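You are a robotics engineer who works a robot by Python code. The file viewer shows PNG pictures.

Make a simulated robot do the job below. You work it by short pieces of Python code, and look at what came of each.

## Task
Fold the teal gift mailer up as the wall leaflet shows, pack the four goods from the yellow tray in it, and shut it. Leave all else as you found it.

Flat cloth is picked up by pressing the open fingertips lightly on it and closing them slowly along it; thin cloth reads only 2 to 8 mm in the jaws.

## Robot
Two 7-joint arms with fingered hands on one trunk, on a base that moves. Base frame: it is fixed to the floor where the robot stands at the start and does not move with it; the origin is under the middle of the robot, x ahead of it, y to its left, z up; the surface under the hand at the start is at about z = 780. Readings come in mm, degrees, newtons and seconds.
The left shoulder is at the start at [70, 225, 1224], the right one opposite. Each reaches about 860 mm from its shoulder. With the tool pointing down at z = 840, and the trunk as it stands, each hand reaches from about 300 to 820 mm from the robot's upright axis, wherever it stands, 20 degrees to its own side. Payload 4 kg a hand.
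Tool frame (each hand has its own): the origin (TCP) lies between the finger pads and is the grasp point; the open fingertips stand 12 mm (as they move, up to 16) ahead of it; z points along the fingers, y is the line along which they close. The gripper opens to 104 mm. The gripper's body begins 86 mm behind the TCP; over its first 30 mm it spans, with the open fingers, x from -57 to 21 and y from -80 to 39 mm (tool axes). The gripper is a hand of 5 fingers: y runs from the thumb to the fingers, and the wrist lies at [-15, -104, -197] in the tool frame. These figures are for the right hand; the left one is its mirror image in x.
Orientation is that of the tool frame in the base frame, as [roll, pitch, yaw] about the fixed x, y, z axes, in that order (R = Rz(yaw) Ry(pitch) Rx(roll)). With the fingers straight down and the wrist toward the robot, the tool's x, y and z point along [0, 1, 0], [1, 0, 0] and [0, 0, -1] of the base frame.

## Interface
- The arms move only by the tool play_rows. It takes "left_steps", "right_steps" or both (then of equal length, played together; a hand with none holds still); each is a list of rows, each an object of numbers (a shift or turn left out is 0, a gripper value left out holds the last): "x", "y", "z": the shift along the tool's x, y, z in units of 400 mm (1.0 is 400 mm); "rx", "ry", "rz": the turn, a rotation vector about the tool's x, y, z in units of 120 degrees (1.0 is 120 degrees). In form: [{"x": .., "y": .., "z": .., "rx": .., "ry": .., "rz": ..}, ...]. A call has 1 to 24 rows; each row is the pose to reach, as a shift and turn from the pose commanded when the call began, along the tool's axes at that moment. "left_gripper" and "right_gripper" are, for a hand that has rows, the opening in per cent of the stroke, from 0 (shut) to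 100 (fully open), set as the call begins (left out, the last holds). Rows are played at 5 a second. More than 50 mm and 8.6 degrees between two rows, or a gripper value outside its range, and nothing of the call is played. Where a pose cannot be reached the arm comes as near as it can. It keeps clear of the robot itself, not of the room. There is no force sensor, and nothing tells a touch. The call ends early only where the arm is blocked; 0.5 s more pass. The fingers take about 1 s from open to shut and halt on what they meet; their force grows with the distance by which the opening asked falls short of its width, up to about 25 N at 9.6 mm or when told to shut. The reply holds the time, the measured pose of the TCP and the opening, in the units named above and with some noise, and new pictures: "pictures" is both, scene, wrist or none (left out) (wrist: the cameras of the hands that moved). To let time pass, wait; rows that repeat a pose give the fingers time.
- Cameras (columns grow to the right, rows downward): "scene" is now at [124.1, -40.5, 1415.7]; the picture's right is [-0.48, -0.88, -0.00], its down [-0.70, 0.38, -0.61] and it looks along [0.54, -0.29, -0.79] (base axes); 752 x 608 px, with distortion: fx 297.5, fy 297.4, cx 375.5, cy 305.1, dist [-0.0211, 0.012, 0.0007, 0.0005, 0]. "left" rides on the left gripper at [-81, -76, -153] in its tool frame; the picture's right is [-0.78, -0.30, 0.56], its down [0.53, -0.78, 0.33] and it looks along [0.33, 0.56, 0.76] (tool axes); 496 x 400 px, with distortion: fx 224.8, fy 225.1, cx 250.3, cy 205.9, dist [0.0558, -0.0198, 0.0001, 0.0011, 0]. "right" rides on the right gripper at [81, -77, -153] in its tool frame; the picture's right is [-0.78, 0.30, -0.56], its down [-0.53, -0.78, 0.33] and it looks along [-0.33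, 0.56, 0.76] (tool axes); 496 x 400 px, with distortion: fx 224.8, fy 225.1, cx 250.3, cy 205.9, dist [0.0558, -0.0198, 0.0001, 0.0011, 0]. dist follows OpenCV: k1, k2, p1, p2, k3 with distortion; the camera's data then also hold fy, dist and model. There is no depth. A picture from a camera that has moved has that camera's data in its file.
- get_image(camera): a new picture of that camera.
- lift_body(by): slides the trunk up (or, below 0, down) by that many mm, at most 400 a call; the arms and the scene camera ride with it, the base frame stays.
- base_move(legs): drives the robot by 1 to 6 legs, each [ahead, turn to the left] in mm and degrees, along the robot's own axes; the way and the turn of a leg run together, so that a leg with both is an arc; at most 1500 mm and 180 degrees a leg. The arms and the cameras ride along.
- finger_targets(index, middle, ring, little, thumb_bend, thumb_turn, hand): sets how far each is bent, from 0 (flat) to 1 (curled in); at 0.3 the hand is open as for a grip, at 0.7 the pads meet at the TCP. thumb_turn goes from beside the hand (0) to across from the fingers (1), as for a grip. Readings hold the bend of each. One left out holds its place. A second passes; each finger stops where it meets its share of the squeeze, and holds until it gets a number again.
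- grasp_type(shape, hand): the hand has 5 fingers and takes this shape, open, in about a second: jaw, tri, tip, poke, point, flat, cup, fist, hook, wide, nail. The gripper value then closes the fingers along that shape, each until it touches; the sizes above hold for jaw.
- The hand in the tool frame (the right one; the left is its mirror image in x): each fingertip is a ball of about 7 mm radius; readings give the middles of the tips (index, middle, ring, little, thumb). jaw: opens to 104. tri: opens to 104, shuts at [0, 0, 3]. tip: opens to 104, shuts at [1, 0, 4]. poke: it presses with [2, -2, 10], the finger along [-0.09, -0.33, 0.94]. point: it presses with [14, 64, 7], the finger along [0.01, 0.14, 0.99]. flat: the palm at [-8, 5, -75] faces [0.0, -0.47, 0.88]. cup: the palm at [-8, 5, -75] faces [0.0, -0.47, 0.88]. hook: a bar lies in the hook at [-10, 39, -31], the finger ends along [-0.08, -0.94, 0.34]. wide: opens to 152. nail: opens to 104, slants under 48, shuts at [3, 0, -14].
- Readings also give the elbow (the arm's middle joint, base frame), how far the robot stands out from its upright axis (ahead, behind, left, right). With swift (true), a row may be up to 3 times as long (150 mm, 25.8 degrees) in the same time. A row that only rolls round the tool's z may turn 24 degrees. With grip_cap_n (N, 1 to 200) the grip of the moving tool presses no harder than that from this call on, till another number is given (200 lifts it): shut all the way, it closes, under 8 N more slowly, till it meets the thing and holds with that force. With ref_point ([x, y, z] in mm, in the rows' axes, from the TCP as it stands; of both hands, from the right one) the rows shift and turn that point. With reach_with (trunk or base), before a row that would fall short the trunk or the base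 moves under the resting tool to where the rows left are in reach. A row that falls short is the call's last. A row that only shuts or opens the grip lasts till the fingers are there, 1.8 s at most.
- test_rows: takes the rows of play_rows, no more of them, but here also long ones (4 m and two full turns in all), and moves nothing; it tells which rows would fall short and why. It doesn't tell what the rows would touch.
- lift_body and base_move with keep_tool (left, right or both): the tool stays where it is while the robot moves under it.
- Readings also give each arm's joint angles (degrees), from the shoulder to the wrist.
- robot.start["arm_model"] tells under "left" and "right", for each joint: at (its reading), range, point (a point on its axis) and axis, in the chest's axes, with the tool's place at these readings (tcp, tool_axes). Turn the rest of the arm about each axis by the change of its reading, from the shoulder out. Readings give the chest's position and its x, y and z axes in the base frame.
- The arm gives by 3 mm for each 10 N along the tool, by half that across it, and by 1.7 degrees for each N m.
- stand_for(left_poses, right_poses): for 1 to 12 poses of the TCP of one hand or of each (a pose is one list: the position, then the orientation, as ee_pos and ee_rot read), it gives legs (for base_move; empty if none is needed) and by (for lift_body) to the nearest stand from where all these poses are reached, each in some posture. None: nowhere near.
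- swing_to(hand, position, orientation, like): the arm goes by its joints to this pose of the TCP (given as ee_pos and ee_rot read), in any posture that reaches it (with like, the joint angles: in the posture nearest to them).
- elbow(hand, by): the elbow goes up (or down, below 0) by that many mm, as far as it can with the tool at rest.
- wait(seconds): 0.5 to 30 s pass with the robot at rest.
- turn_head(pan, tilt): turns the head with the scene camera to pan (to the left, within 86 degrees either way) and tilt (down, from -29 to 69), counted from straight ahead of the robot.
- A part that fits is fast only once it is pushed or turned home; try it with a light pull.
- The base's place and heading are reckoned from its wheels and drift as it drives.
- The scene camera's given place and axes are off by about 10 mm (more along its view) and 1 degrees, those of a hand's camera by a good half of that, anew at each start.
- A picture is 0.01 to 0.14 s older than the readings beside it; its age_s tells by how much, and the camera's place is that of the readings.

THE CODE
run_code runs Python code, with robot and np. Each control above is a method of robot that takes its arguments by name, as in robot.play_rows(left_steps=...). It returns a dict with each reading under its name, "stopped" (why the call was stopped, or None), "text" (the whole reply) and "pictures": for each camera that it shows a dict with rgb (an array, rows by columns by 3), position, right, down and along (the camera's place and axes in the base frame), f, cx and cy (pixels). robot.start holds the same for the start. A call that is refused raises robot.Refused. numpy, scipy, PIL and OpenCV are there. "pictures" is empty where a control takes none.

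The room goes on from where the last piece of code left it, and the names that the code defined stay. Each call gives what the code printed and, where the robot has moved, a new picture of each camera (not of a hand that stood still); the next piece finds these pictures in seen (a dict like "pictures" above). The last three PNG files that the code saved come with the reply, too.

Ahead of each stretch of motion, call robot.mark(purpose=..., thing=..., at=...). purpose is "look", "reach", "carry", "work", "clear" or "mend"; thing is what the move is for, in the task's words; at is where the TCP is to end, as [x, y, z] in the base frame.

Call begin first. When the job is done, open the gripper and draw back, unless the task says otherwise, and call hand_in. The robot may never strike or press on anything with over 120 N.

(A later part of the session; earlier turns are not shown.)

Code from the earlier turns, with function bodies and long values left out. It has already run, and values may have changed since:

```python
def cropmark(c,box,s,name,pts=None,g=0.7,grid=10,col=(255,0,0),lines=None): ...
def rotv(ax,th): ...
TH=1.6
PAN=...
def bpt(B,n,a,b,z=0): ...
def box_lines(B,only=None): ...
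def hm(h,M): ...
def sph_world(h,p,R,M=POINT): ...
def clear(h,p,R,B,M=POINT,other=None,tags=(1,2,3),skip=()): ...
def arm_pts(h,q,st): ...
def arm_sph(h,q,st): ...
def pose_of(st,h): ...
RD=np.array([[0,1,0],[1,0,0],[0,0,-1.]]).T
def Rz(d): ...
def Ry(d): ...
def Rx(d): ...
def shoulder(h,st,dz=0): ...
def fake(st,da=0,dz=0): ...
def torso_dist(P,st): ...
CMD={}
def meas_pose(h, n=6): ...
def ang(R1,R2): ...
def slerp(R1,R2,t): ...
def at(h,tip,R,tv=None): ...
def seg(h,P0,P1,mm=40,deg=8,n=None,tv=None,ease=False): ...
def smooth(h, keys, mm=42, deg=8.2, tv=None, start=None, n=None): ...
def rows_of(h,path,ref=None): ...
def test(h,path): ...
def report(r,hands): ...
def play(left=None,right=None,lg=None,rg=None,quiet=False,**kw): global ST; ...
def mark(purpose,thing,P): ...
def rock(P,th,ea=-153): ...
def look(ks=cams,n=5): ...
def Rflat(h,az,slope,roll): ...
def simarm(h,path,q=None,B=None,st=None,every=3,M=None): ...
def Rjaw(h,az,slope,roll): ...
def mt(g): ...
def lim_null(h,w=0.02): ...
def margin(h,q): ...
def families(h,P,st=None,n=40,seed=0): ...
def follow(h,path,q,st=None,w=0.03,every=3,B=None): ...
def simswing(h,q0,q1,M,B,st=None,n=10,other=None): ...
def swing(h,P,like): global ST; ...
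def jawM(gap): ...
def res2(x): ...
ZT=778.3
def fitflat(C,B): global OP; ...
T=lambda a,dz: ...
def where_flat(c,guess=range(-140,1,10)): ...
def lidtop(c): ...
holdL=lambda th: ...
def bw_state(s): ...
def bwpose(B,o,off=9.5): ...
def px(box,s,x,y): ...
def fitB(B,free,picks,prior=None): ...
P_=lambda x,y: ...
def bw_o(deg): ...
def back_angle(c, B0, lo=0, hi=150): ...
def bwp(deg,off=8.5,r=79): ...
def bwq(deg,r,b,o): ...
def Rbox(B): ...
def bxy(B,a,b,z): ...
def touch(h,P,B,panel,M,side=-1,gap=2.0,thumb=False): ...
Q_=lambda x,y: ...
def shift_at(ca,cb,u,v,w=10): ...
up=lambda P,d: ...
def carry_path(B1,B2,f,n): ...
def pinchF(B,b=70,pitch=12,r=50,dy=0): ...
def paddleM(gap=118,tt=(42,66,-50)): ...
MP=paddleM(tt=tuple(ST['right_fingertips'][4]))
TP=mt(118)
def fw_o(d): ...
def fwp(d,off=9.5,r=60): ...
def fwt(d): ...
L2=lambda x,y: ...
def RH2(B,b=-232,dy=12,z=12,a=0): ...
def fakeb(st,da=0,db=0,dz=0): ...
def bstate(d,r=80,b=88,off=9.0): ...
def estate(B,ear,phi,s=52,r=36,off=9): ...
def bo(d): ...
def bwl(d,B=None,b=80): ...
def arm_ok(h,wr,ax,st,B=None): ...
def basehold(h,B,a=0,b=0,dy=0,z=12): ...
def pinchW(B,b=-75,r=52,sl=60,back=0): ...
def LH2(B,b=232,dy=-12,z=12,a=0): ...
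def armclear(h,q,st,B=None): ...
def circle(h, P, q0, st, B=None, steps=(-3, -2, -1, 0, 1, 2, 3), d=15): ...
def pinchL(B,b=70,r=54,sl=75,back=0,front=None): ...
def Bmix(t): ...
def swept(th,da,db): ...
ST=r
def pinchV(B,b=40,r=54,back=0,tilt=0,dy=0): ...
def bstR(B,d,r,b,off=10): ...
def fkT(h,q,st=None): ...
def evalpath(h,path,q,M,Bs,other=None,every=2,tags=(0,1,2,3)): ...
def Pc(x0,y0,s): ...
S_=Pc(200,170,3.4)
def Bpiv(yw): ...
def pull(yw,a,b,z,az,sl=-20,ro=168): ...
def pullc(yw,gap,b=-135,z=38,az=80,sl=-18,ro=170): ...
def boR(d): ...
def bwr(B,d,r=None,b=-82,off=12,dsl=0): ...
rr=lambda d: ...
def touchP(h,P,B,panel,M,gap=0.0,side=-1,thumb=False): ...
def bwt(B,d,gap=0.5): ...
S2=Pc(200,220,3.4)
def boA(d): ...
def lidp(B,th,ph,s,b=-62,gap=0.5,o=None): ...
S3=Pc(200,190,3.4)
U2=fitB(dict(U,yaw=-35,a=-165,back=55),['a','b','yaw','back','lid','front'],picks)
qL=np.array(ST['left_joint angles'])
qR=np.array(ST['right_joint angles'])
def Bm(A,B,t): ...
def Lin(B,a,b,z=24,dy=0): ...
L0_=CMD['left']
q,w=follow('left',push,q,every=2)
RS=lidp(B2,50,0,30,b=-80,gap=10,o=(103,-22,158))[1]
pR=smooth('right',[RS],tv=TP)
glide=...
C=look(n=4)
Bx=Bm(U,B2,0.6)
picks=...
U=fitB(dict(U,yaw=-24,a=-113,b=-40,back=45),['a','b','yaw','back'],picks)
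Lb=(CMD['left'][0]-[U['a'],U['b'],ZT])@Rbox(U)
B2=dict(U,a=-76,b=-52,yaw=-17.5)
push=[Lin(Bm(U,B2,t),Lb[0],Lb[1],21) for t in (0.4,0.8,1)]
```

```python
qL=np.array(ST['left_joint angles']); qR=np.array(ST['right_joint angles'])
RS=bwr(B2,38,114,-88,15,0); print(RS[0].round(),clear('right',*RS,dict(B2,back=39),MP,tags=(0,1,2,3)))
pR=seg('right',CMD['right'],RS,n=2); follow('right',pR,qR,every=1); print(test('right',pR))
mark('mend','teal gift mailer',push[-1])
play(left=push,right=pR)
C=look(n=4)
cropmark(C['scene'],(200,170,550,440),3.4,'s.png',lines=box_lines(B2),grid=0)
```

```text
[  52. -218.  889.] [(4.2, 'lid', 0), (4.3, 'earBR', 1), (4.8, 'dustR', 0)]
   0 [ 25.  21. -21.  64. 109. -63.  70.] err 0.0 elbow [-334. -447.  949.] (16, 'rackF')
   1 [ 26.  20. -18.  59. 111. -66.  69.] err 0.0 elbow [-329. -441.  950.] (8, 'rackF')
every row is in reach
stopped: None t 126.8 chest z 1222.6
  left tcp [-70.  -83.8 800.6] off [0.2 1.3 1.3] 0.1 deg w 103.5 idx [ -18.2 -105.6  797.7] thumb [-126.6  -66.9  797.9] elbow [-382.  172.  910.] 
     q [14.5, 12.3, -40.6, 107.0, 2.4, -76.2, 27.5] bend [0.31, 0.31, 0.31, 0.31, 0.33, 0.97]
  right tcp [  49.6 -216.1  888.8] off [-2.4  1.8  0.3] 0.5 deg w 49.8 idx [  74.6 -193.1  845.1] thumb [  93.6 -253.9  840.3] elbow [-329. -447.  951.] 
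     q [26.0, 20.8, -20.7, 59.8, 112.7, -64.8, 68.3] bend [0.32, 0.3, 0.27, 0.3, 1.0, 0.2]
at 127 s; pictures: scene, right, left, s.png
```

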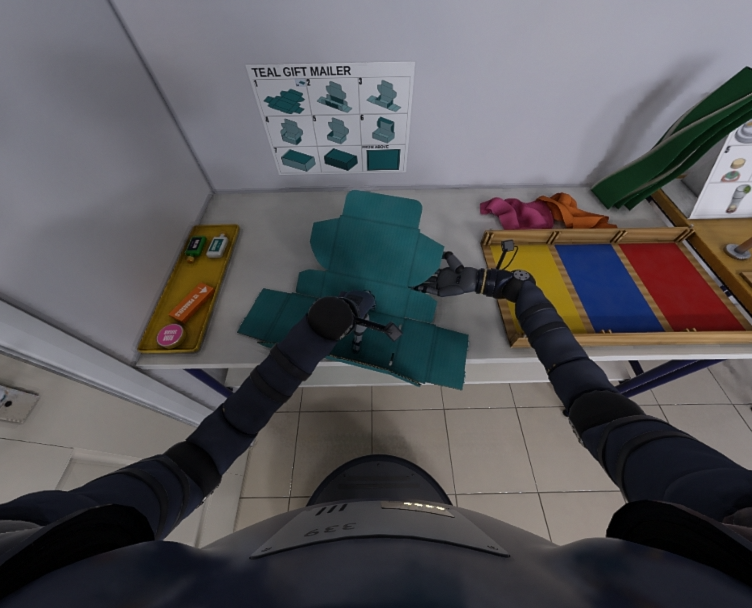

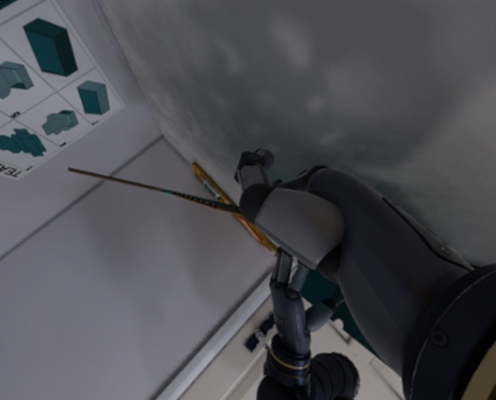

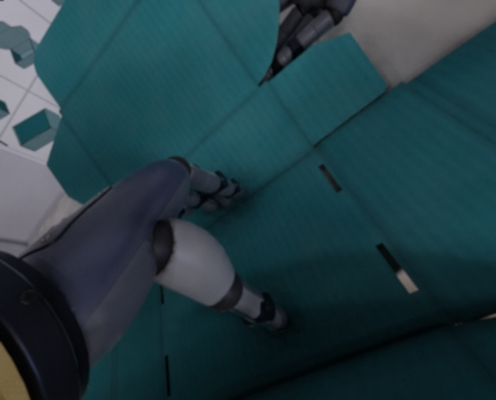

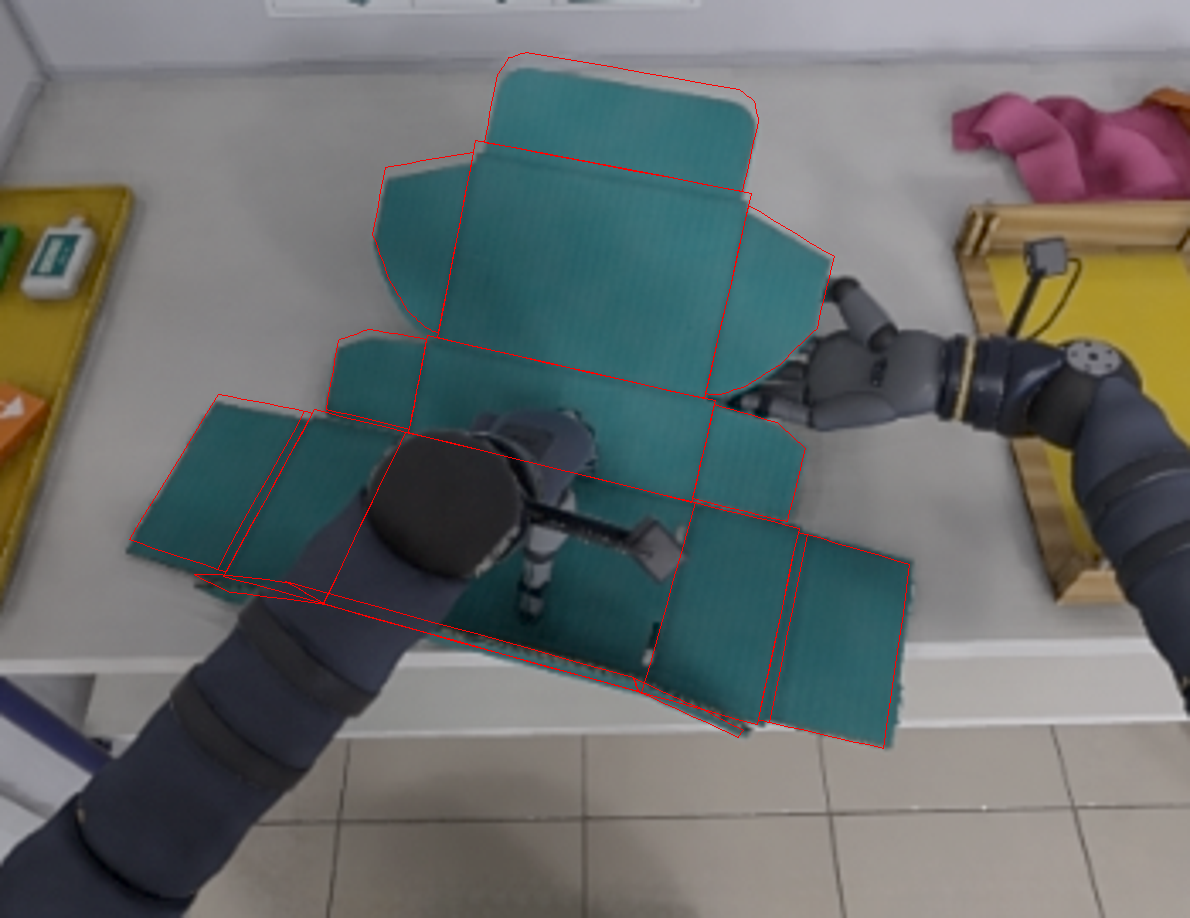

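```python
picks=[(C['scene'],'inR',(67.5,-268.5),S_(913,561)),(C['scene'],'inR',(-67.5,-268.5),S_(891,747)),(C['scene'],'inL',(-67.5,268.5),S_(126,551)),(C['scene'],'inL',(67.5,268.5),S_(217,402)),
(C['scene'],'dustR',(265,-168),S_(833,264)),(C['scene'],'dustL',(265,168),S_(387,179)),(C['scene'],'earBL',(131,180),S_(338,346)),(C['scene'],'earBR',(131,-180),S_(804,453)),(C['scene'],'earFR',(-131,-180),S_(748,735)),(C['scene'],'earFL',(-131,180),S_(196,586)),
(C['left'],'base',(39.5,-107.5),(330,178)),(C['left'],'base',(-39.5,-107.5),(397,268))]
U=fitB(dict(B2),['a','b','yaw','back'],picks)
qL=np.array(ST['left_joint angles']); qR=np.array(ST['right_joint angles'])
def fence(B,b=-58,r=11,az=-24,sl=38,gap=2,roll=0):
    P=at('left',bpt(B,'front',-74.5-r,b,-9),Rjaw('left',B['yaw']+az,sl,roll),np.array([-18,59,3.]))
    return touchP('left',P,B,'front',jawM(118),gap)
FN=fence(U); print(FN[0].round(),clear('left',*FN,U,jawM(118),tags=(0,)),clear('left',*FN,U,jawM(118)))
print(((sph_world('left',*FN,jawM(118))[:,:3]-[U['a'],U['b'],ZT])@Rbox(U))[jawM(118)[:,4]==0].round()[[2,5,8,11]])
FP=(FN[0]+Rbox(U)@np.array([-32,4,14]),FN[1])
V1=(CMD['left'][0]+[-14,6,84],CMD['left'][1]); V2=(np.array([-205,-40,878.]),Rjaw('left',-33,66,0))
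pF=smooth('left',[V1,V2,FP,FN])
q=evalpath('left',pF,qL,jawM(118),[U],every=2); print([clear('left',*P,U,jawM(118),tags=(0,1,2,3))[0] for P in pF]); print(test('left',pF))
```

```text
{'a': -81.3, 'b': -53.8, 'yaw': -16.5, 'back': 35.2, 'front': 75.6, 'earFR': -8.9, 'earFL': -8.0, 'earBR': 0, 'lid': 0} res [1.2 1.1 0.7 0.6 0.8 0.5 0.8 1.1 0.9 0.3 0.2 0.8]
[-225.  -73.  742.] [(2.7, 'front', 0), (8.4, 'base', 0), (21.1, 'table', 0)] [(3.8, 'front', 1), (17.2, 'base', 1), (27.7, 'table', 1)]
[[ -98.  -80.    8.]
 [ -92.  -46.   20.]
 [ -95.  -27.   23.]
 [-173.  -40.  -78.]]
   0 [ 17.  12. -40. 110.   4. -82.  28.] err 0.0 elbow [-367.  171.  916.] (37, 'torso')
   2 [ 17.  16. -40. 123.   7. -87.  28.] err 0.0 elbow [-369.  195.  920.] (47, 'torso')
   4 [ -2.  33. -40. 139.  -0. -64.  29.] err 0.0 elbow [-470.  283.  938.] (68, 'handle')
   6 [-25.  41. -36. 137. -20. -29.  37.] err 0.0 elbow [-567.  322.  981.] (39, 'torso')
   8 [-39.  21. -20. 114. -37.  16.  37.] err 0.0 elbow [-658.  229.  971.] (18, 'torso')
   10 [-32.  13. -19.  97. -35.  31.  32.] err 0.0 elbow [-629.  186.  938.] (12, 'torso')
n 11 margin 3 hand (2.7, 'front', 0) 7
[(27.4, 'back', 0), (40.2, 'front', 0), (27.7, 'front', 0), (11.9, 'front', 0), (42.2, 'front', 0), (44.6, 'front', 0), (27.6, 'front', 0), (2.7, 'front', 0), (19.0, 'front', 0), (26.9, 'front', 0), (2.7, 'front', 0)]
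every row is in reach
at 127 s; pictures: scene
```

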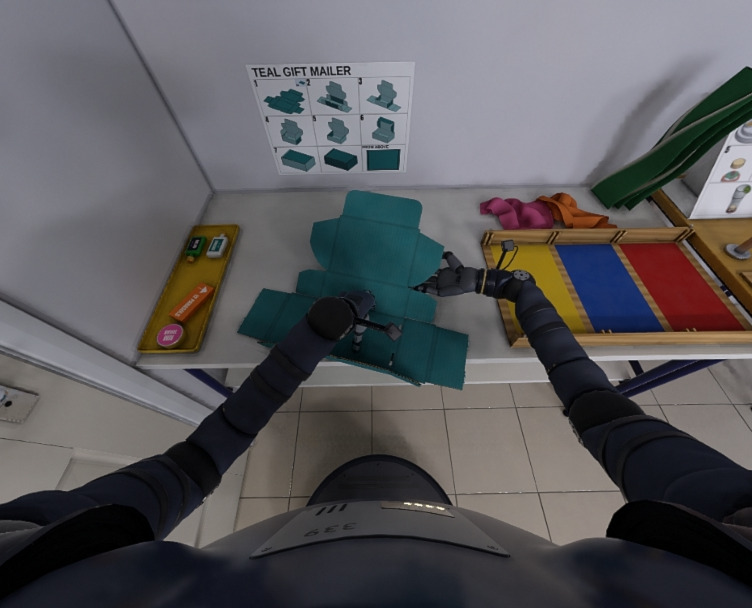

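```python
FN=fence(U,r=5,az=-22,sl=38,gap=2)
tipsL=hm('left',np.array([[6,59,3],[-11,59,4],[-28,60,0],[-43,57,-19],[0,-60,2.]]))
tb_=lambda P,B,t=tipsL: ((P[0]+t@P[1].T-[B['a'],B['b'],ZT])@Rbox(B)).round(1)
print(tb_(FN,U).tolist(),clear('left',*FN,U,jawM(118),tags=(0,)),clear('left',*FN,U,jawM(118)))
TPm=np.array([-18,59,3.])
V1=(CMD['left'][0]+[-14,6,88],CMD['left'][1]); V2=at('left',bxy(U,-85,-52,112),Rjaw('left',-34,68,0),TPm); V3=at('left',bxy(U,-128,-55,68),Rjaw('left',-40,52,0),TPm); FP=at('left',bxy(U,-110,-57,20),Rjaw('left',-40,41,0),TPm)
pF=smooth('left',[V1,V2,V3,FP,FN],tv=TPm,mm=44)
q=evalpath('left',pF,qL,jawM(118),[U],every=2); print([clear('left',*P,U,jawM(118),tags=(0,1,2,3))[0] for P in pF]); print(test('left',pF))
print([round(float((torso_dist(S[:,:3],ST)-S[:,3]).min())) for S in [sph_world('left',*P,jawM(118)) for P in pF]])
```

```text
[[-96.6, -80.3, 2.6], [-89.5, -64.8, 2.0], [-85.5, -48.1, 5.2], [-95.5, -27.9, 14.6], [-163.0, -46.9, -90.6]] [(2.7, 'front', 0), (4.5, 'base', 0), (18.1, 'table', 0)] [(3.9, 'front', 1), (12.3, 'base', 1), (23.8, 'table', 1)]
   0 [ 17.  12. -40. 111.   4. -82.  28.] err 0.0 elbow [-367.  172.  916.] (38, 'torso')
   2 [ 17.  16. -41. 124.   7. -88.  28.] err 0.0 elbow [-368.  194.  920.] (47, 'torso')
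   4 [  0.  29. -45. 138.  -3. -70.  30.] err 0.0 elbow [-460.  261.  926.] (57, 'torso')
   6 [-21.  41. -45. 140. -23. -39.  38.] err 0.0 elbow [-552.  322.  976.] (12, 'torso')
   8 [-41.  24. -22. 119. -49.  10.  49.] err 0.0 elbow [-660.  244.  980.] (14, 'torso')
   10 [-33.   7. -14.  96. -44.  34.  36.] err 0.0 elbow [-639.  151.  937.] (-4, 'torso')
n 11 margin 2 hand (2.7, 'front', 0) 10
[(28.5, 'back', 0), (40.5, 'front', 0), (28.0, 'front', 0), (15.7, 'front', 0), (47.5, 'front', 0), (32.6, 'front', 0), (26.2, 'front', 0), (23.6, 'front', 0), (24.8, 'front', 0), (19.2, 'front', 0), (2.7, 'front', 0)]
every row is in reach
[208, 202, 171, 119, 71, 18, -20, -46, -49, -36, -17]
at 127 s; pictures: scene
```

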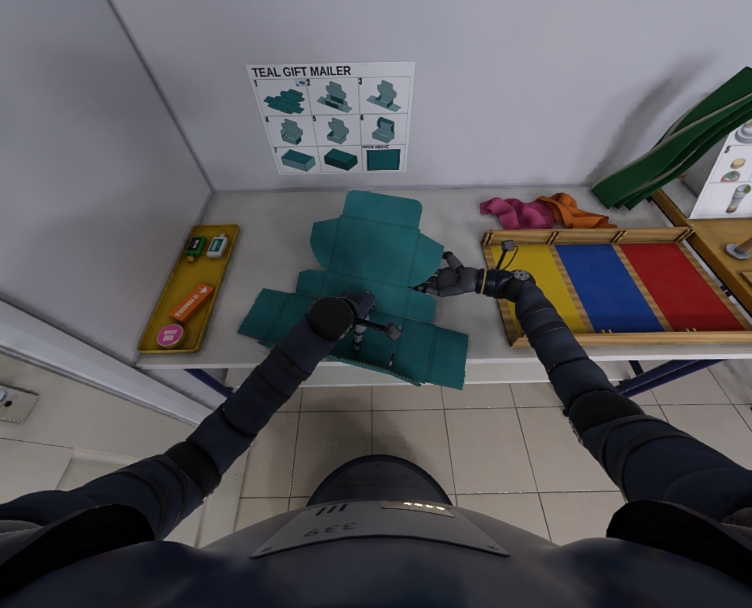

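```python
FN=fence(U,r=7.5,az=-26,sl=38,gap=2,b=-62)
V2=at('left',bxy(U,-85,-52,112),Rjaw('left',-38,68,0),TPm); V3=at('left',bxy(U,-124,-55,68),Rjaw('left',-47,52,0),TPm); FP=at('left',bxy(U,-106,-59,20),Rjaw('left',-46,41,0),TPm)
pF=smooth('left',[V1,V2,V3,FP,FN],tv=TPm,mm=44)
q=evalpath('left',pF,qL,jawM(118),[U],every=3); print(tb_(FN,U).tolist()); t_=test('left',pF); print(t_); assert 'every row' in t_
mark('reach','front wall of the teal gift mailer',FN)
play(left=pF)
C=look(n=4)
cropmark(C['scene'],(200,170,550,440),3.4,'s.png',lines=box_lines(U),grid=0)
cropmark(C['left'],(0,0,496,400),2.4,'l.png',lines=box_lines(U),grid=0)
print(back_angle(C['scene'],U,25,70))
```

```text
0 [ 17.  12. -40. 111.   4. -82.  28.] err 0.0 elbow [-367.  172.  916.] (38, 'torso')
   3 [  9.  23. -42. 132.   6. -78.  27.] err 0.0 elbow [-413.  234.  921.] (57, 'torso')
   6 [-19.  44. -43. 140. -13. -36.  32.] err 0.0 elbow [-539.  336.  984.] (33, 'torso')
   9 [-31.  26. -25. 105. -29.  23.  32.] err 0.0 elbow [-616.  252.  956.] (42, 'torso')
   10 [-29.  17. -23.  96. -28.  30.  27.] err 0.0 elbow [-613.  208.  936.] (23, 'torso')
n 11 margin 2 hand (2.7, 'front', 0) 10
[[-99.4, -83.6, 4.8], [-91.3, -68.6, 4.2], [-86.1, -52.2, 7.5], [-94.6, -31.4, 16.8], [-163.3, -45.7, -88.3]]
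every row is in reach
stopped: None t 129.5 chest z 1222.5
  left tcp [-224.4  -76.   738.8] off [ 0.5 -0.9  0.3] 0.3 deg w 103.3 idx [-200.9 -104.8  781.1] thumb [-250.2  -53.5  690.6] elbow [-606.  220.  937.] 
     q [-28.0, 19.5, -25.7, 96.0, -21.6, 29.0, 22.6] bend [0.31, 0.3, 0.31, 0.31, 0.33, 0.97]
(np.float64(35.5), np.float64(1.23))
at 130 s; pictures: scene, left, s.png, l.png
```

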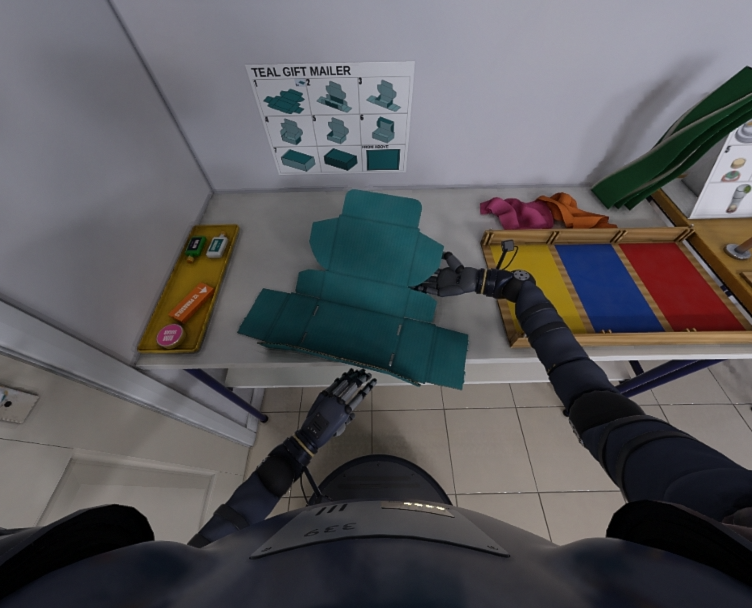

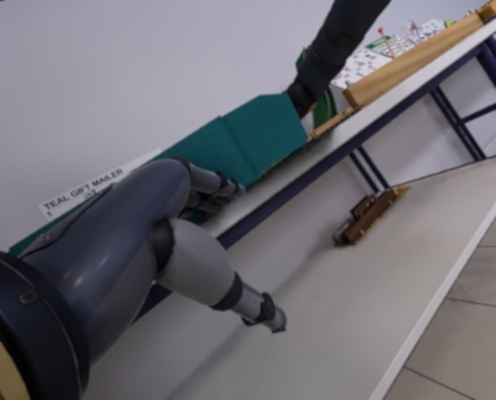

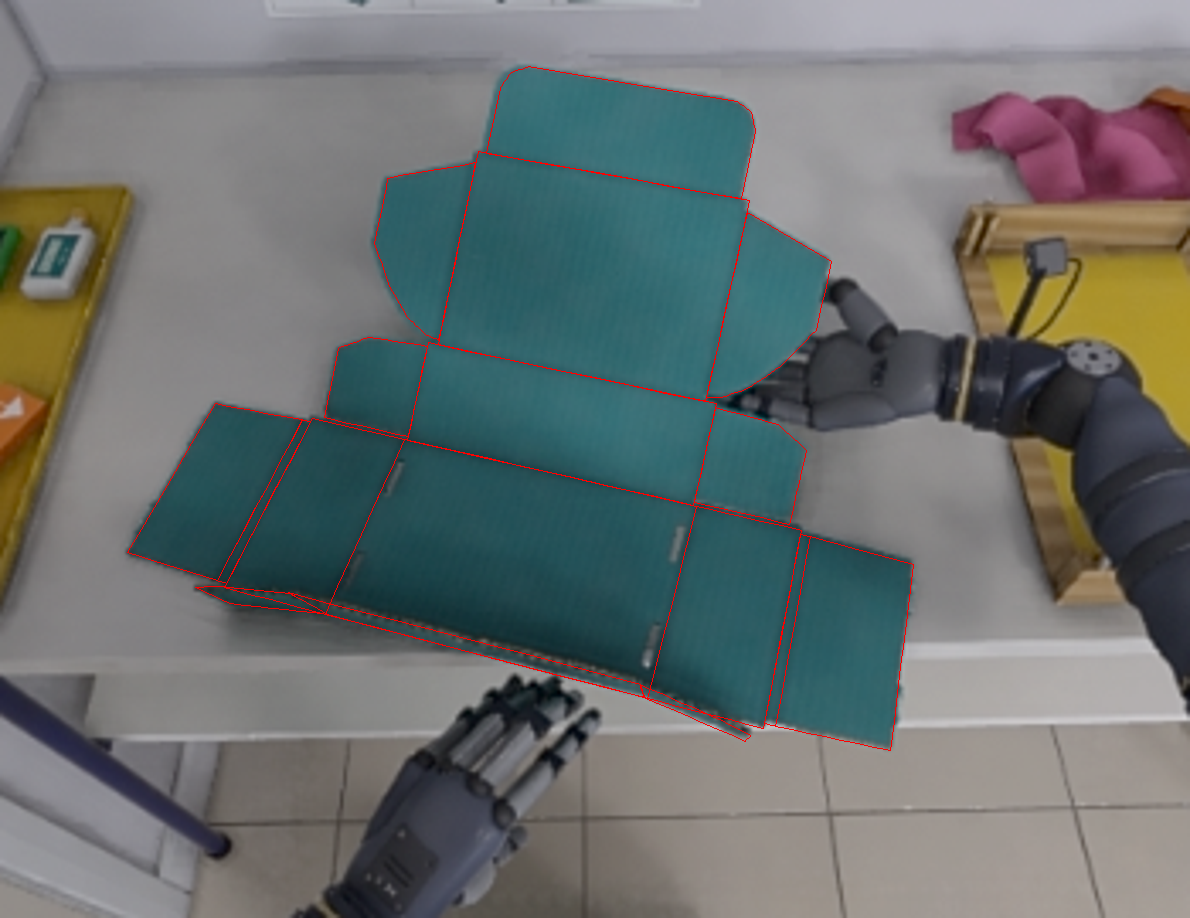

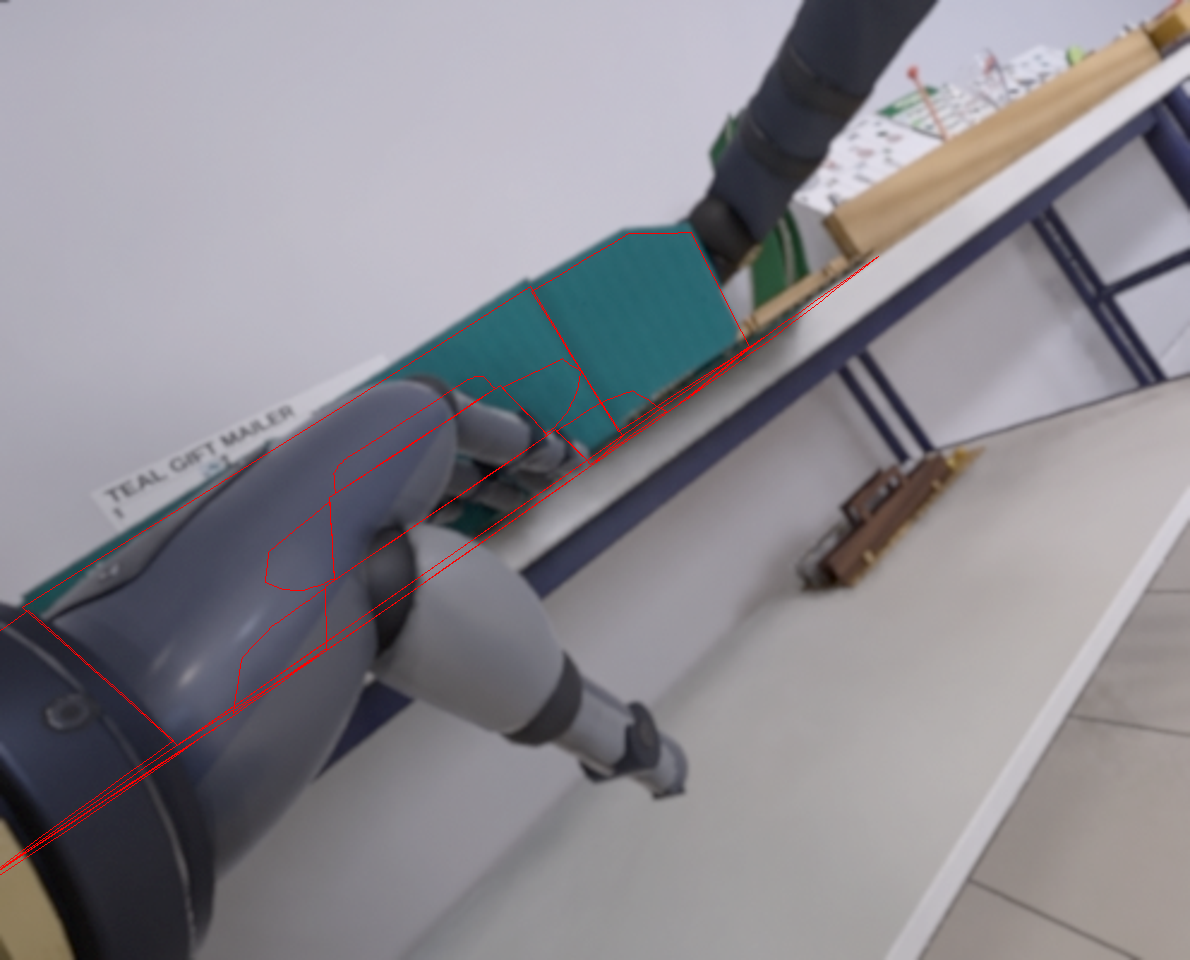

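```python
qR=np.array(ST['right_joint angles'])
CMD['right']=(CMD['right'][0]+[-1.5,0.7,0],CMD['right'][1])
Uf=dict(U); Uf['a']-=2.5*np.cos(np.radians(U['yaw'])); Uf['b']-=2.5*np.sin(np.radians(U['yaw']))
oL=sph_world('left',*pose_of(ST,'left'),jawM(118))
def boA(d): return (np.interp(d,[36,52,70,90,108,138,175],[96,108,121,131,137,141,141]),np.interp(d,[36,52,70,90,108,138,175],[-29,-21,-10,1,8,19,38]),np.interp(d,[36,52,138],[165,158,152]))
SEQ=[(43,0,50,-84),(50,0,60,-78),(58,0,68,-72),(66,0,73,-66),(75,1,75,-62),(84,4,75,-60),(92,10,74,-60),(99,17,72,-60),(105,26,70,-60),(110,35,67,-60),(114,44,64,-60),(117,52,60,-60)]
ST1=[lidp(Uf,th,ph,s,b=b) for th,ph,s,b in SEQ]
pr=CMD['right']
for Bx,P in ST1:
    print(Bx['back'],Bx['lid'],P[0].round(),round(np.linalg.norm(P[0]-pr[0])),round(ang(P[1],pr[1]),1),clear('right',*P,Bx,MP,other=oL)[:1],clear('left',*pose_of(ST,'left'),Bx,jawM(118),skip=('table','front','base','earFR','earFL','outR'))[0]); pr=P
follow('right',[P for _,P in ST1],qR,every=3); t_=test('right',[P for _,P in ST1]); print(t_)
```

```text
43 0 [  51. -212.  906.] 18 4.0 [(3.8, 'dustR', 1)] (104.5, 'rimR', 1)
50 0 [  50. -203.  925.] 22 6.0 [(0.8, 'dustR', 1)] (104.5, 'rimR', 1)
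58 0 [  45. -192.  946.] 24 7.2 [(-5.4, 'dustR', 2)] (104.5, 'rimR', 1)
66 0 [  34. -178.  963.] 24 7.5 [(-0.4, 'dustR', 2)] (104.5, 'rimR', 1)
75 1 [  15. -164.  977.] 28 8.2 [(6.0, 'dustR', 1)] (104.5, 'rimR', 1)
84 4 [ -13. -150.  986.] 32 8.9 [(6.9, 'lid', 1)] (104.5, 'rimR', 1)
92 10 [ -44. -137.  988.] 34 7.7 [(7.9, 'dustR', 1)] (104.5, 'rimR', 1)
99 17 [ -74. -126.  983.] 32 6.2 [(7.3, 'lid', 1)] (104.5, 'rimR', 1)
105 26 [-101. -116.  972.] 32 6.0 [(6.5, 'lid', 1)] (104.5, 'rimR', 1)
110 35 [-123. -107.  956.] 29 6.3 [(5.7, 'lid', 1)] (104.5, 'rimR', 1)
114 44 [-139.  -98.  937.] 26 6.7 [(5.0, 'lid', 1)] (81.2, 'lid', 1)
117 52 [-148.  -92.  920.] 20 5.6 [(4.4, 'lid', 1)] (52.2, 'lid', 1)
   0 [ 28.  21. -21.  62. 110. -67.  71.] err 0.0 elbow [-321. -450.  958.] (31, 'rackF')
   3 [ 38.  24. -29.  68. 102. -76.  78.] err 0.0 elbow [-280. -463.  994.] (83, 'torso')
   6 [ 45.  29. -41.  87.  94. -82.  85.] err 0.0 elbow [-265. -485. 1023.] (95, 'torso')
   9 [ 45.  33. -53. 107.  80. -78.  94.] err 0.0 elbow [-272. -504. 1031.] (101, 'torso')
   11 [ 48.  32. -63. 114.  66. -79. 104.] err 0.0 elbow [-262. -495. 1034.] (100, 'torso')
every row is in reach
at 130 s; pictures: scene
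```

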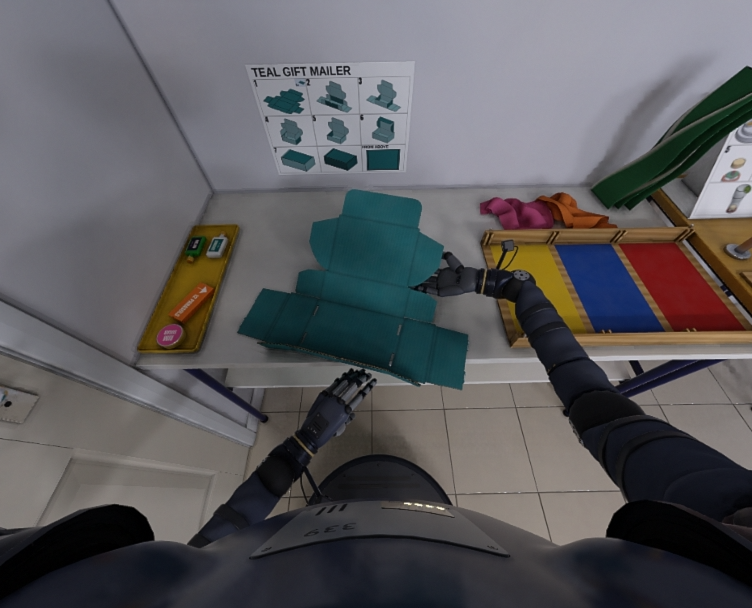

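```python
def boA(d): return (np.interp(d,[36,52,70,90,108,138,175],[97,112,124,132,137,141,141]),np.interp(d,[36,52,70,90,108,138,175],[-29,-21,-10,1,8,19,38]),np.interp(d,[36,52,138],[165,158,152]))
SEQ=[(42,0,48,-85),(48,0,56,-80),(55,0,64,-75),(62,0,70,-70),(70,0,74,-65),(78,2,75,-61),(86,5,75,-60),(93,11,74,-60),(99,17,72,-60)]
ST1=[lidp(Uf,th,ph,s,b=b) for th,ph,s,b in SEQ]
t_=test('right',[P for _,P in ST1]); assert 'every row' in t_
mark('work','back wall of the teal gift mailer',ST1[-1][1])
play(right=[P for _,P in ST1]); report(ST,['left'])
C=look(n=2); Bx=ST1[-1][0]
cropmark(C['scene'],(200,220,550,490),3.4,'s.png',lines=box_lines(Bx),grid=0)
cropmark(C['left'],(0,0,496,400),2,'l.png',lines=box_lines(Bx),grid=0)
```

```text
stopped: None t 131.9 chest z 1222.3
  right tcp [ -73.8 -127.5  983.5] off [-0.1 -1.   0.4] 0.2 deg w 49.9 idx [ -44.3 -117.4  936. ] thumb [   0.2 -145.2  973.2] elbow [-267. -491. 1021.] 
     q [43.9, 30.1, -42.8, 94.4, 90.3, -81.9, 87.2] bend [0.31, 0.3, 0.27, 0.3, 1.0, 0.2]
stopped: None t 131.9 chest z 1222.3
  left tcp [-225.5  -75.1  738.1] off [-0.7  0.  -0.4] 0.1 deg w 102.8 idx [-202.  -103.8  780.3] thumb [-251.5  -52.6  689.9] elbow [-606.  217.  939.] 
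     q [-28.1, 19.6, -25.7, 96.3, -21.6, 28.7, 22.7] bend [0.31, 0.3, 0.3, 0.31, 0.33, 0.97]
at 132 s; pictures: scene, right, s.png, l.png
```

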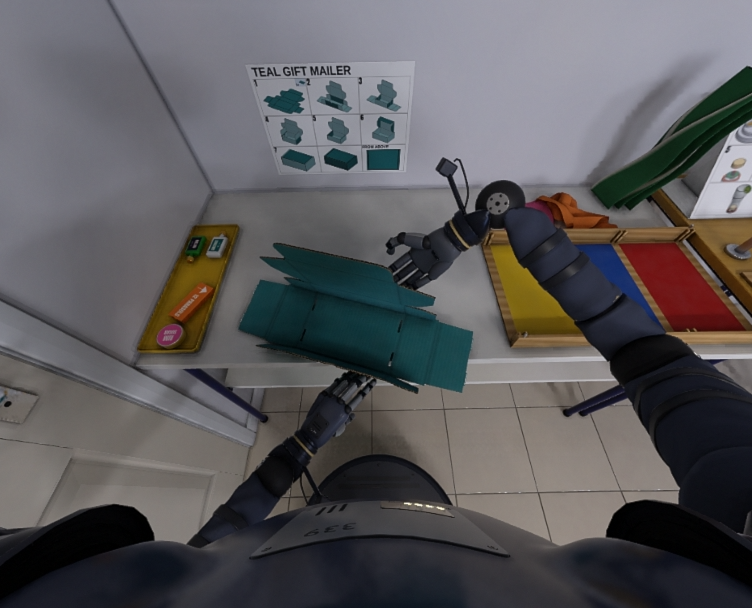

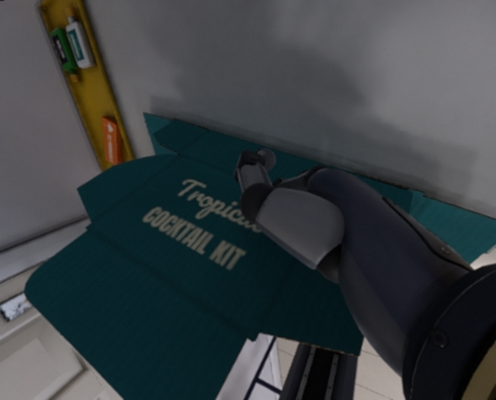

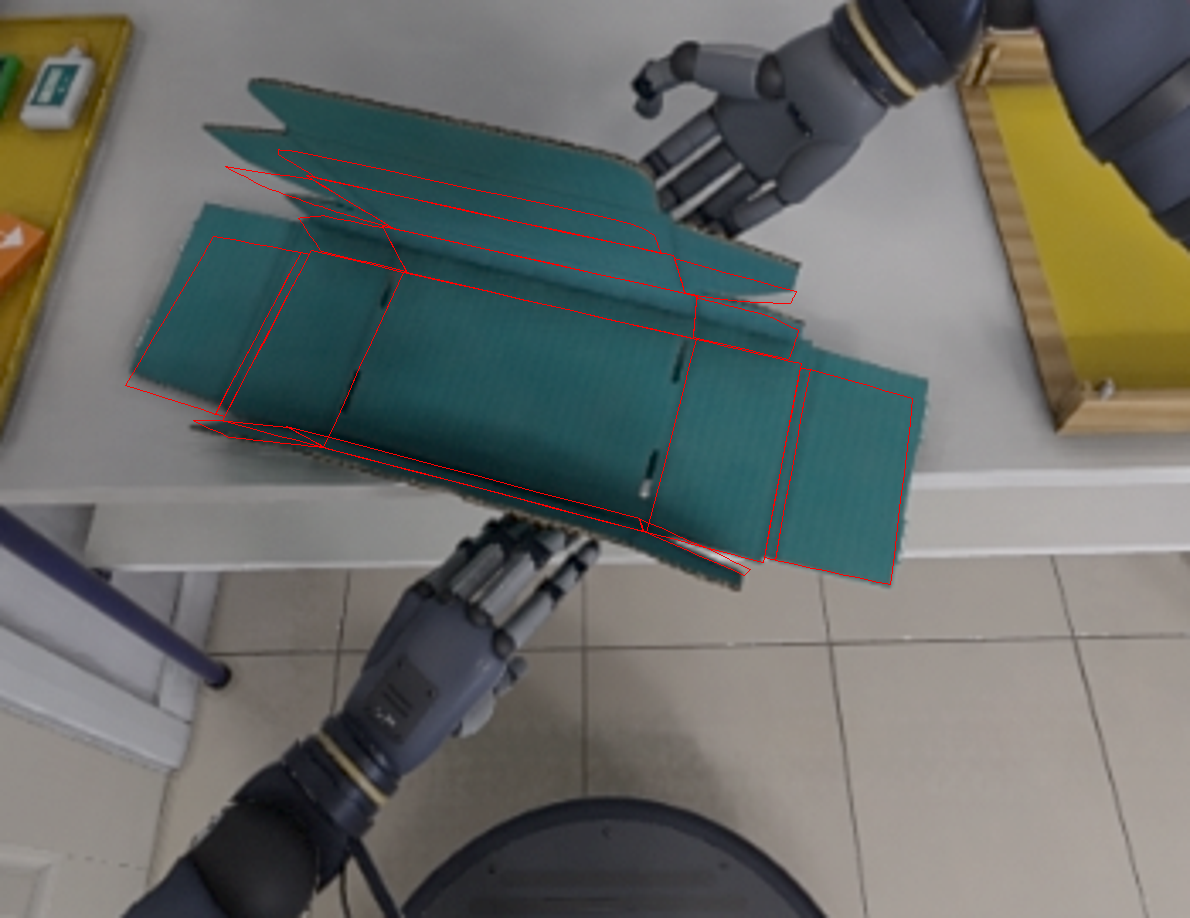

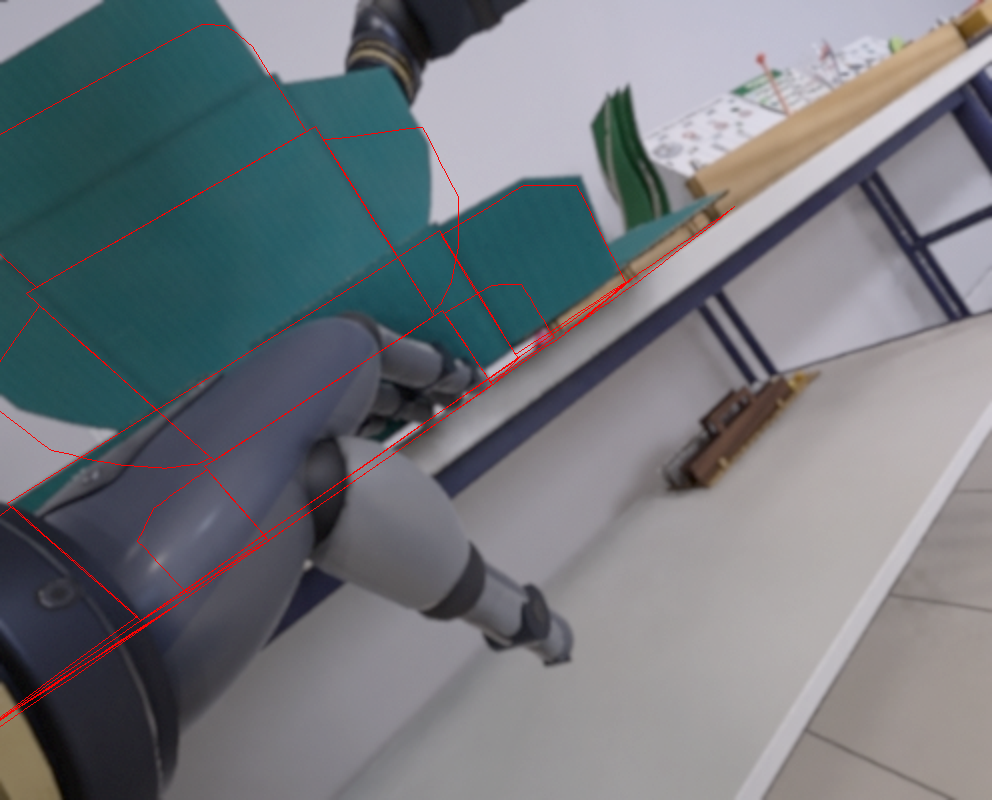

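```python
def box_frames(B):
    R0=Rz(B.get('yaw',0)); t0=np.array([B.get('a',0),B.get('b',0),ZT+TH/2+B.get('dz',0)])
    if B.get('pitch',0):
        pv=t0+R0@np.array([-74.5,0,0]); R0=R0@Ry(-B['pitch']); t0=pv+R0@np.array([74.5,0,0])
    if B.get('tilt',0):
        Rt=rotv([0,-1,0],np.radians(B['tilt'])); pv=np.array([-153,0,ZT]); R0=Rt@R0; t0=Rt@(t0-pv)+pv
    if B.get('roll',0): R0=R0@Rx(B['roll'])
    Fm={'base':(R0,t0)}
    for n,(par,hp,ax,poly) in PAN.items():
        if par is None: continue
        Rp,tp=Fm[par]; Ri=rotv(ax,np.radians(B.get(n,0))); hp=np.array([*hp,0.])
        Fm[n]=(Rp@Ri,Rp@(hp-Ri@hp)+tp)
    return Fm
picks=[(C['scene'],'inR',(67.5,-268.5),S2(927,380)),(C['scene'],'inR',(-67.5,-268.5),S2(893,587)),(C['scene'],'inL',(-67.5,268.5),S2(128,372)),(C['scene'],'inL',(67.5,268.5),S2(205,205)),
(C['scene'],'dustR',(265,-168),S2(800,263)),(C['scene'],'dustL',(265,168),S2(204,127)),(C['scene'],'earBL',(131,180),S2(285,197)),(C['scene'],'earBR',(131,-180),S2(805,322)),(C['scene'],'earFR',(-131,-180),S2(740,588)),(C['scene'],'earFL',(-131,180),S2(191,427)),
(C['scene'],'base',(-39.5,-107.5),S2(650,473)),(C['scene'],'base',(39.5,-107.5),S2(679,362)),(C['scene'],'base',(-39.5,107.5),S2(351,391)),
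(C['left'],'dustR',(265,-168),L2(388,68)),(C['left'],'lid',(296.5,-102.5),L2(275,72)),(C['left'],'earFR',(-131,-180),L2(581,176)),(C['left'],'earFR',(-77,-180),L2(621,266)),(C['left'],'front',(-149,-111),L2(434,223)),(C['left'],'inR',(67.5,-268.5),L2(729,191)),
(C['right'],'inL',(67.5,268.5),(144,113)),(C['right'],'dustL',(265,168),(78,188)),(C['right'],'dustR',(265,-168),(360,355))]
U3=fitB(dict(Uf,back=90,lid=10,pitch=10),['a','b','yaw','back','lid','front','roll','dz','pitch','outL','outR'],picks,prior=dict(dz=20,outL=5,outR=5))
for h,pn in (('right','lid'),('left','front')):
    p,R=pose_of(ST,h); tips=p+np.array(ST[h+'_fingertips'])@R.T; Rb,tb=box_frames(U3)[pn]; print(((tips-tb)@Rb).round(1)[:4].tolist())
print([bpt(U3,'base',a,b).round(1).tolist() for a in(-74.5,74.5) for b in (-113,113)])
```

```text
{'a': -89.4, 'b': -57.0, 'yaw': -20.0, 'back': 87.4, 'front': 89.2, 'earFR': -8.9, 'earFL': -8.0, 'earBR': 0, 'lid': 12.1, 'pitch': 13.0, 'roll': -1.4, 'dz': -2.2, 'outL': 5.8, 'outR': -1.4} res [ 9.6  9.   1.3  2.5  3.8  4.4  4.8  4.2  1.6  5.   6.3  6.2  3.3  2.5  2.2  5.4  7.2  0.4 50.8  0.4  7.2  3.5]
[[194.1, -44.3, -25.1], [187.7, -55.8, -13.4], [176.9, -75.0, -6.9], [179.5, -94.1, -11.2]]
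[[-79.4, -82.7, -14.0], [-79.4, -68.1, -5.2], [-80.3, -51.6, -0.1], [-93.1, -32.2, -7.9]]
[[-198.6, -137.5, 779.6], [-120.2, 74.4, 774.2], [-62.2, -187.1, 813.1], [16.2, 24.8, 807.7]]
at 132 s; pictures: none, as the robot has not moved
```

```python
picks2=picks[:18]+[(C['left'],'inR',(-67.5,-268.5),L2(729,191))]+picks[19:]
U3=fitB(dict(Uf,back=90,lid=10,pitch=10),['a','b','yaw','back','lid','front','roll','dz','pitch','outL','outR'],picks2,prior=dict(dz=20,outL=5,outR=5))
for h,pn in (('right','lid'),('left','front')):
    p,R=pose_of(ST,h); tips=p+np.array(ST[h+'_fingertips'])@R.T; Rb,tb=box_frames(U3)[pn]; print(((tips-tb)@Rb).round(1)[:4].tolist())
print([bpt(U3,'base',a,b).round(1).tolist() for a in(-74.5,74.5) for b in (-113,113)])
cropmark(C['left'],(0,0,496,400),2,'l.png',lines=box_lines(U3),grid=0)
```

```text
{'a': -81.3, 'b': -55.3, 'yaw': -17.7, 'back': 97.3, 'front': 76.9, 'earFR': -8.9, 'earFL': -8.0, 'earBR': 0, 'lid': 1.0, 'pitch': 12.5, 'roll': -0.9, 'dz': 4.0, 'outL': 1.0, 'outR': -0.2} res [1.2 0.2 0.6 0.4 0.9 0.1 0.6 0.5 1.2 0.2 0.9 1.2 0.5 1.1 1.4 1.9 4.5 2.  0.7 0.8 0.6 1.3]
[[192.5, -49.8, -25.7], [186.0, -61.0, -13.8], [175.6, -80.2, -6.9], [178.6, -99.4, -10.4]]
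[[-81.8, -83.0, -24.7], [-79.6, -68.7, -15.6], [-79.0, -52.4, -9.8], [-92.6, -32.5, -14.2]]
[[-187.0, -140.2, 784.8], [-117.6, 74.9, 781.4], [-48.4, -184.4, 817.1], [21.0, 30.6, 813.6]]
at 132 s; pictures: l.png
```

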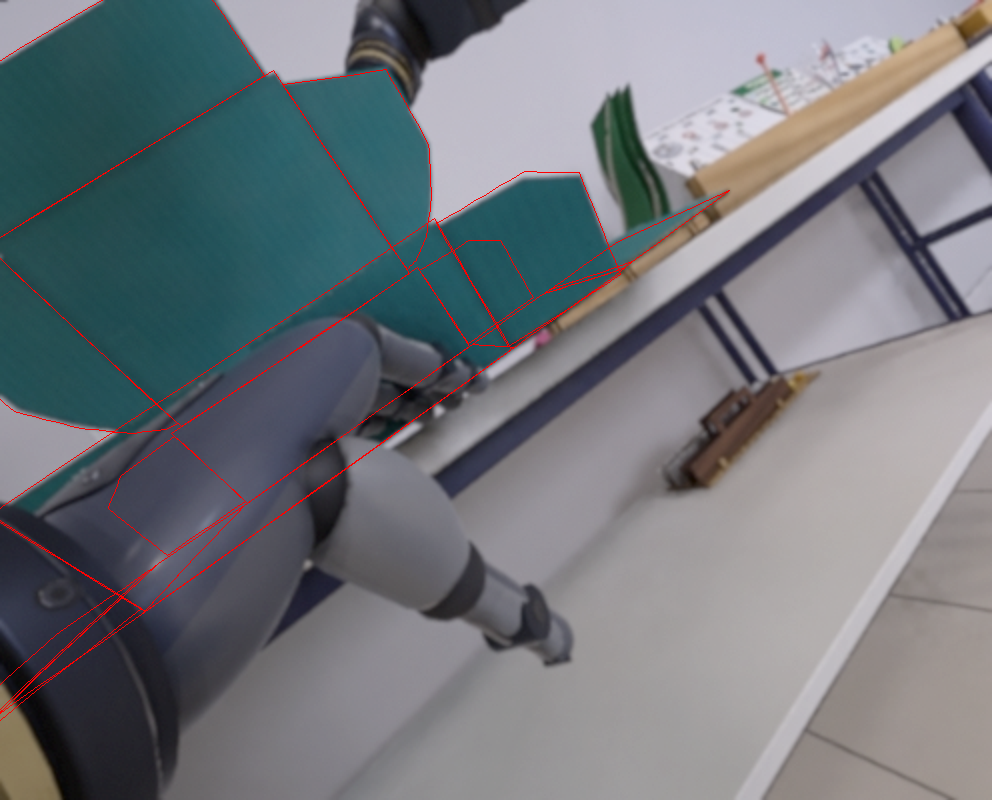

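```python
qR=np.array(ST['right_joint angles'])
Uf=dict(U,a=-83,b=-55,yaw=-17.5,lid=0)
def wallp(B,th,r,b=-48,gap=0.5,o=None):
    Bx=dict(B,back=th); az,sl,ro=boA(th) if o is None else o
    P=at('right',bpt(Bx,'back',74.5+r,b,-14),Rjaw('right',az+B['yaw'],sl,ro),TP); return Bx,touchP('right',P,Bx,'back',MP,gap)
ST2=[wallp(Uf,th,r,b) for th,r,b in ((107,122,-57),(110,102,-53),(114,86,-50),(120,74,-48),(127,67,-48),(134,63,-48),(139,61,-48))]
pr=CMD['right']
for Bx,P in ST2:
    print(Bx['back'],P[0].round(),round(np.linalg.norm(P[0]-pr[0])),round(ang(P[1],pr[1]),1),clear('right',*P,Bx,MP,other=oL)[:1],clear('left',*pose_of(ST,'left'),Bx,jawM(118),skip=('table','front','base','earFR','earFL','outR'))[0]); pr=P
t_=test('right',[P for _,P in ST2]); assert 'every row' in t_
mark('work','back wall of the teal gift mailer',ST2[-1][1])
play(right=[P for _,P in ST2]); report(ST,['left'])
C=look(n=2); Bx=ST2[-1][0]
cropmark(C['scene'],(200,220,550,490),3.4,'s.png',lines=box_lines(Bx),grid=0)
cropmark(C['right'],(0,0,496,400),2,'r.png',lines=box_lines(Bx),grid=0)
```

```text
107 [ -63. -131.  959.] 27 4.2 [(7.8, 'lid', 1)] (105.1, 'rimR', 1)
110 [ -62. -126.  939.] 21 1.3 [(7.6, 'lid', 1)] (105.1, 'rimR', 1)
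114 [ -63. -122.  922.] 17 1.6 [(7.4, 'lid', 1)] (105.1, 'rimR', 1)
120 [ -66. -118.  909.] 14 2.4 [(7.1, 'back', 1)] (105.1, 'rimR', 1)
127 [ -72. -115.  899.] 12 2.8 [(6.7, 'back', 1)] (105.1, 'rimR', 1)
134 [ -79. -112.  892.] 10 2.8 [(6.3, 'back', 1)] (99.1, 'lid', 1)
139 [ -84. -110.  887.] 7 2.1 [(6.0, 'back', 1)] (87.2, 'lid', 1)
stopped: None t 133.8 chest z 1222.4
  right tcp [ -81.5 -111.1  889.1] off [ 2.1 -1.4  2.4] 1.0 deg w 50.3 idx [ -46.8 -105.   844.4] thumb [  -6.5 -127.6  890. ] elbow [-281. -475.  999.] 
     q [39.5, 27.6, -49.3, 91.7, 78.2, -75.7, 80.3] bend [0.31, 0.3, 0.3, 0.3, 1.0, 0.2]
stopped: None t 133.8 chest z 1222.4
  left tcp [-225.7  -75.3  738.6] off [-0.8 -0.1  0.1] 0.3 deg w 102.5 idx [-202.2 -103.9  780.9] thumb [-251.   -51.5  690.2] elbow [-607.  221.  940.] 
     q [-28.1, 19.6, -25.7, 96.3, -21.6, 28.8, 22.6] bend [0.31, 0.3, 0.3, 0.31, 0.3, 0.97]
at 134 s; pictures: scene, right, s.png, r.png
```

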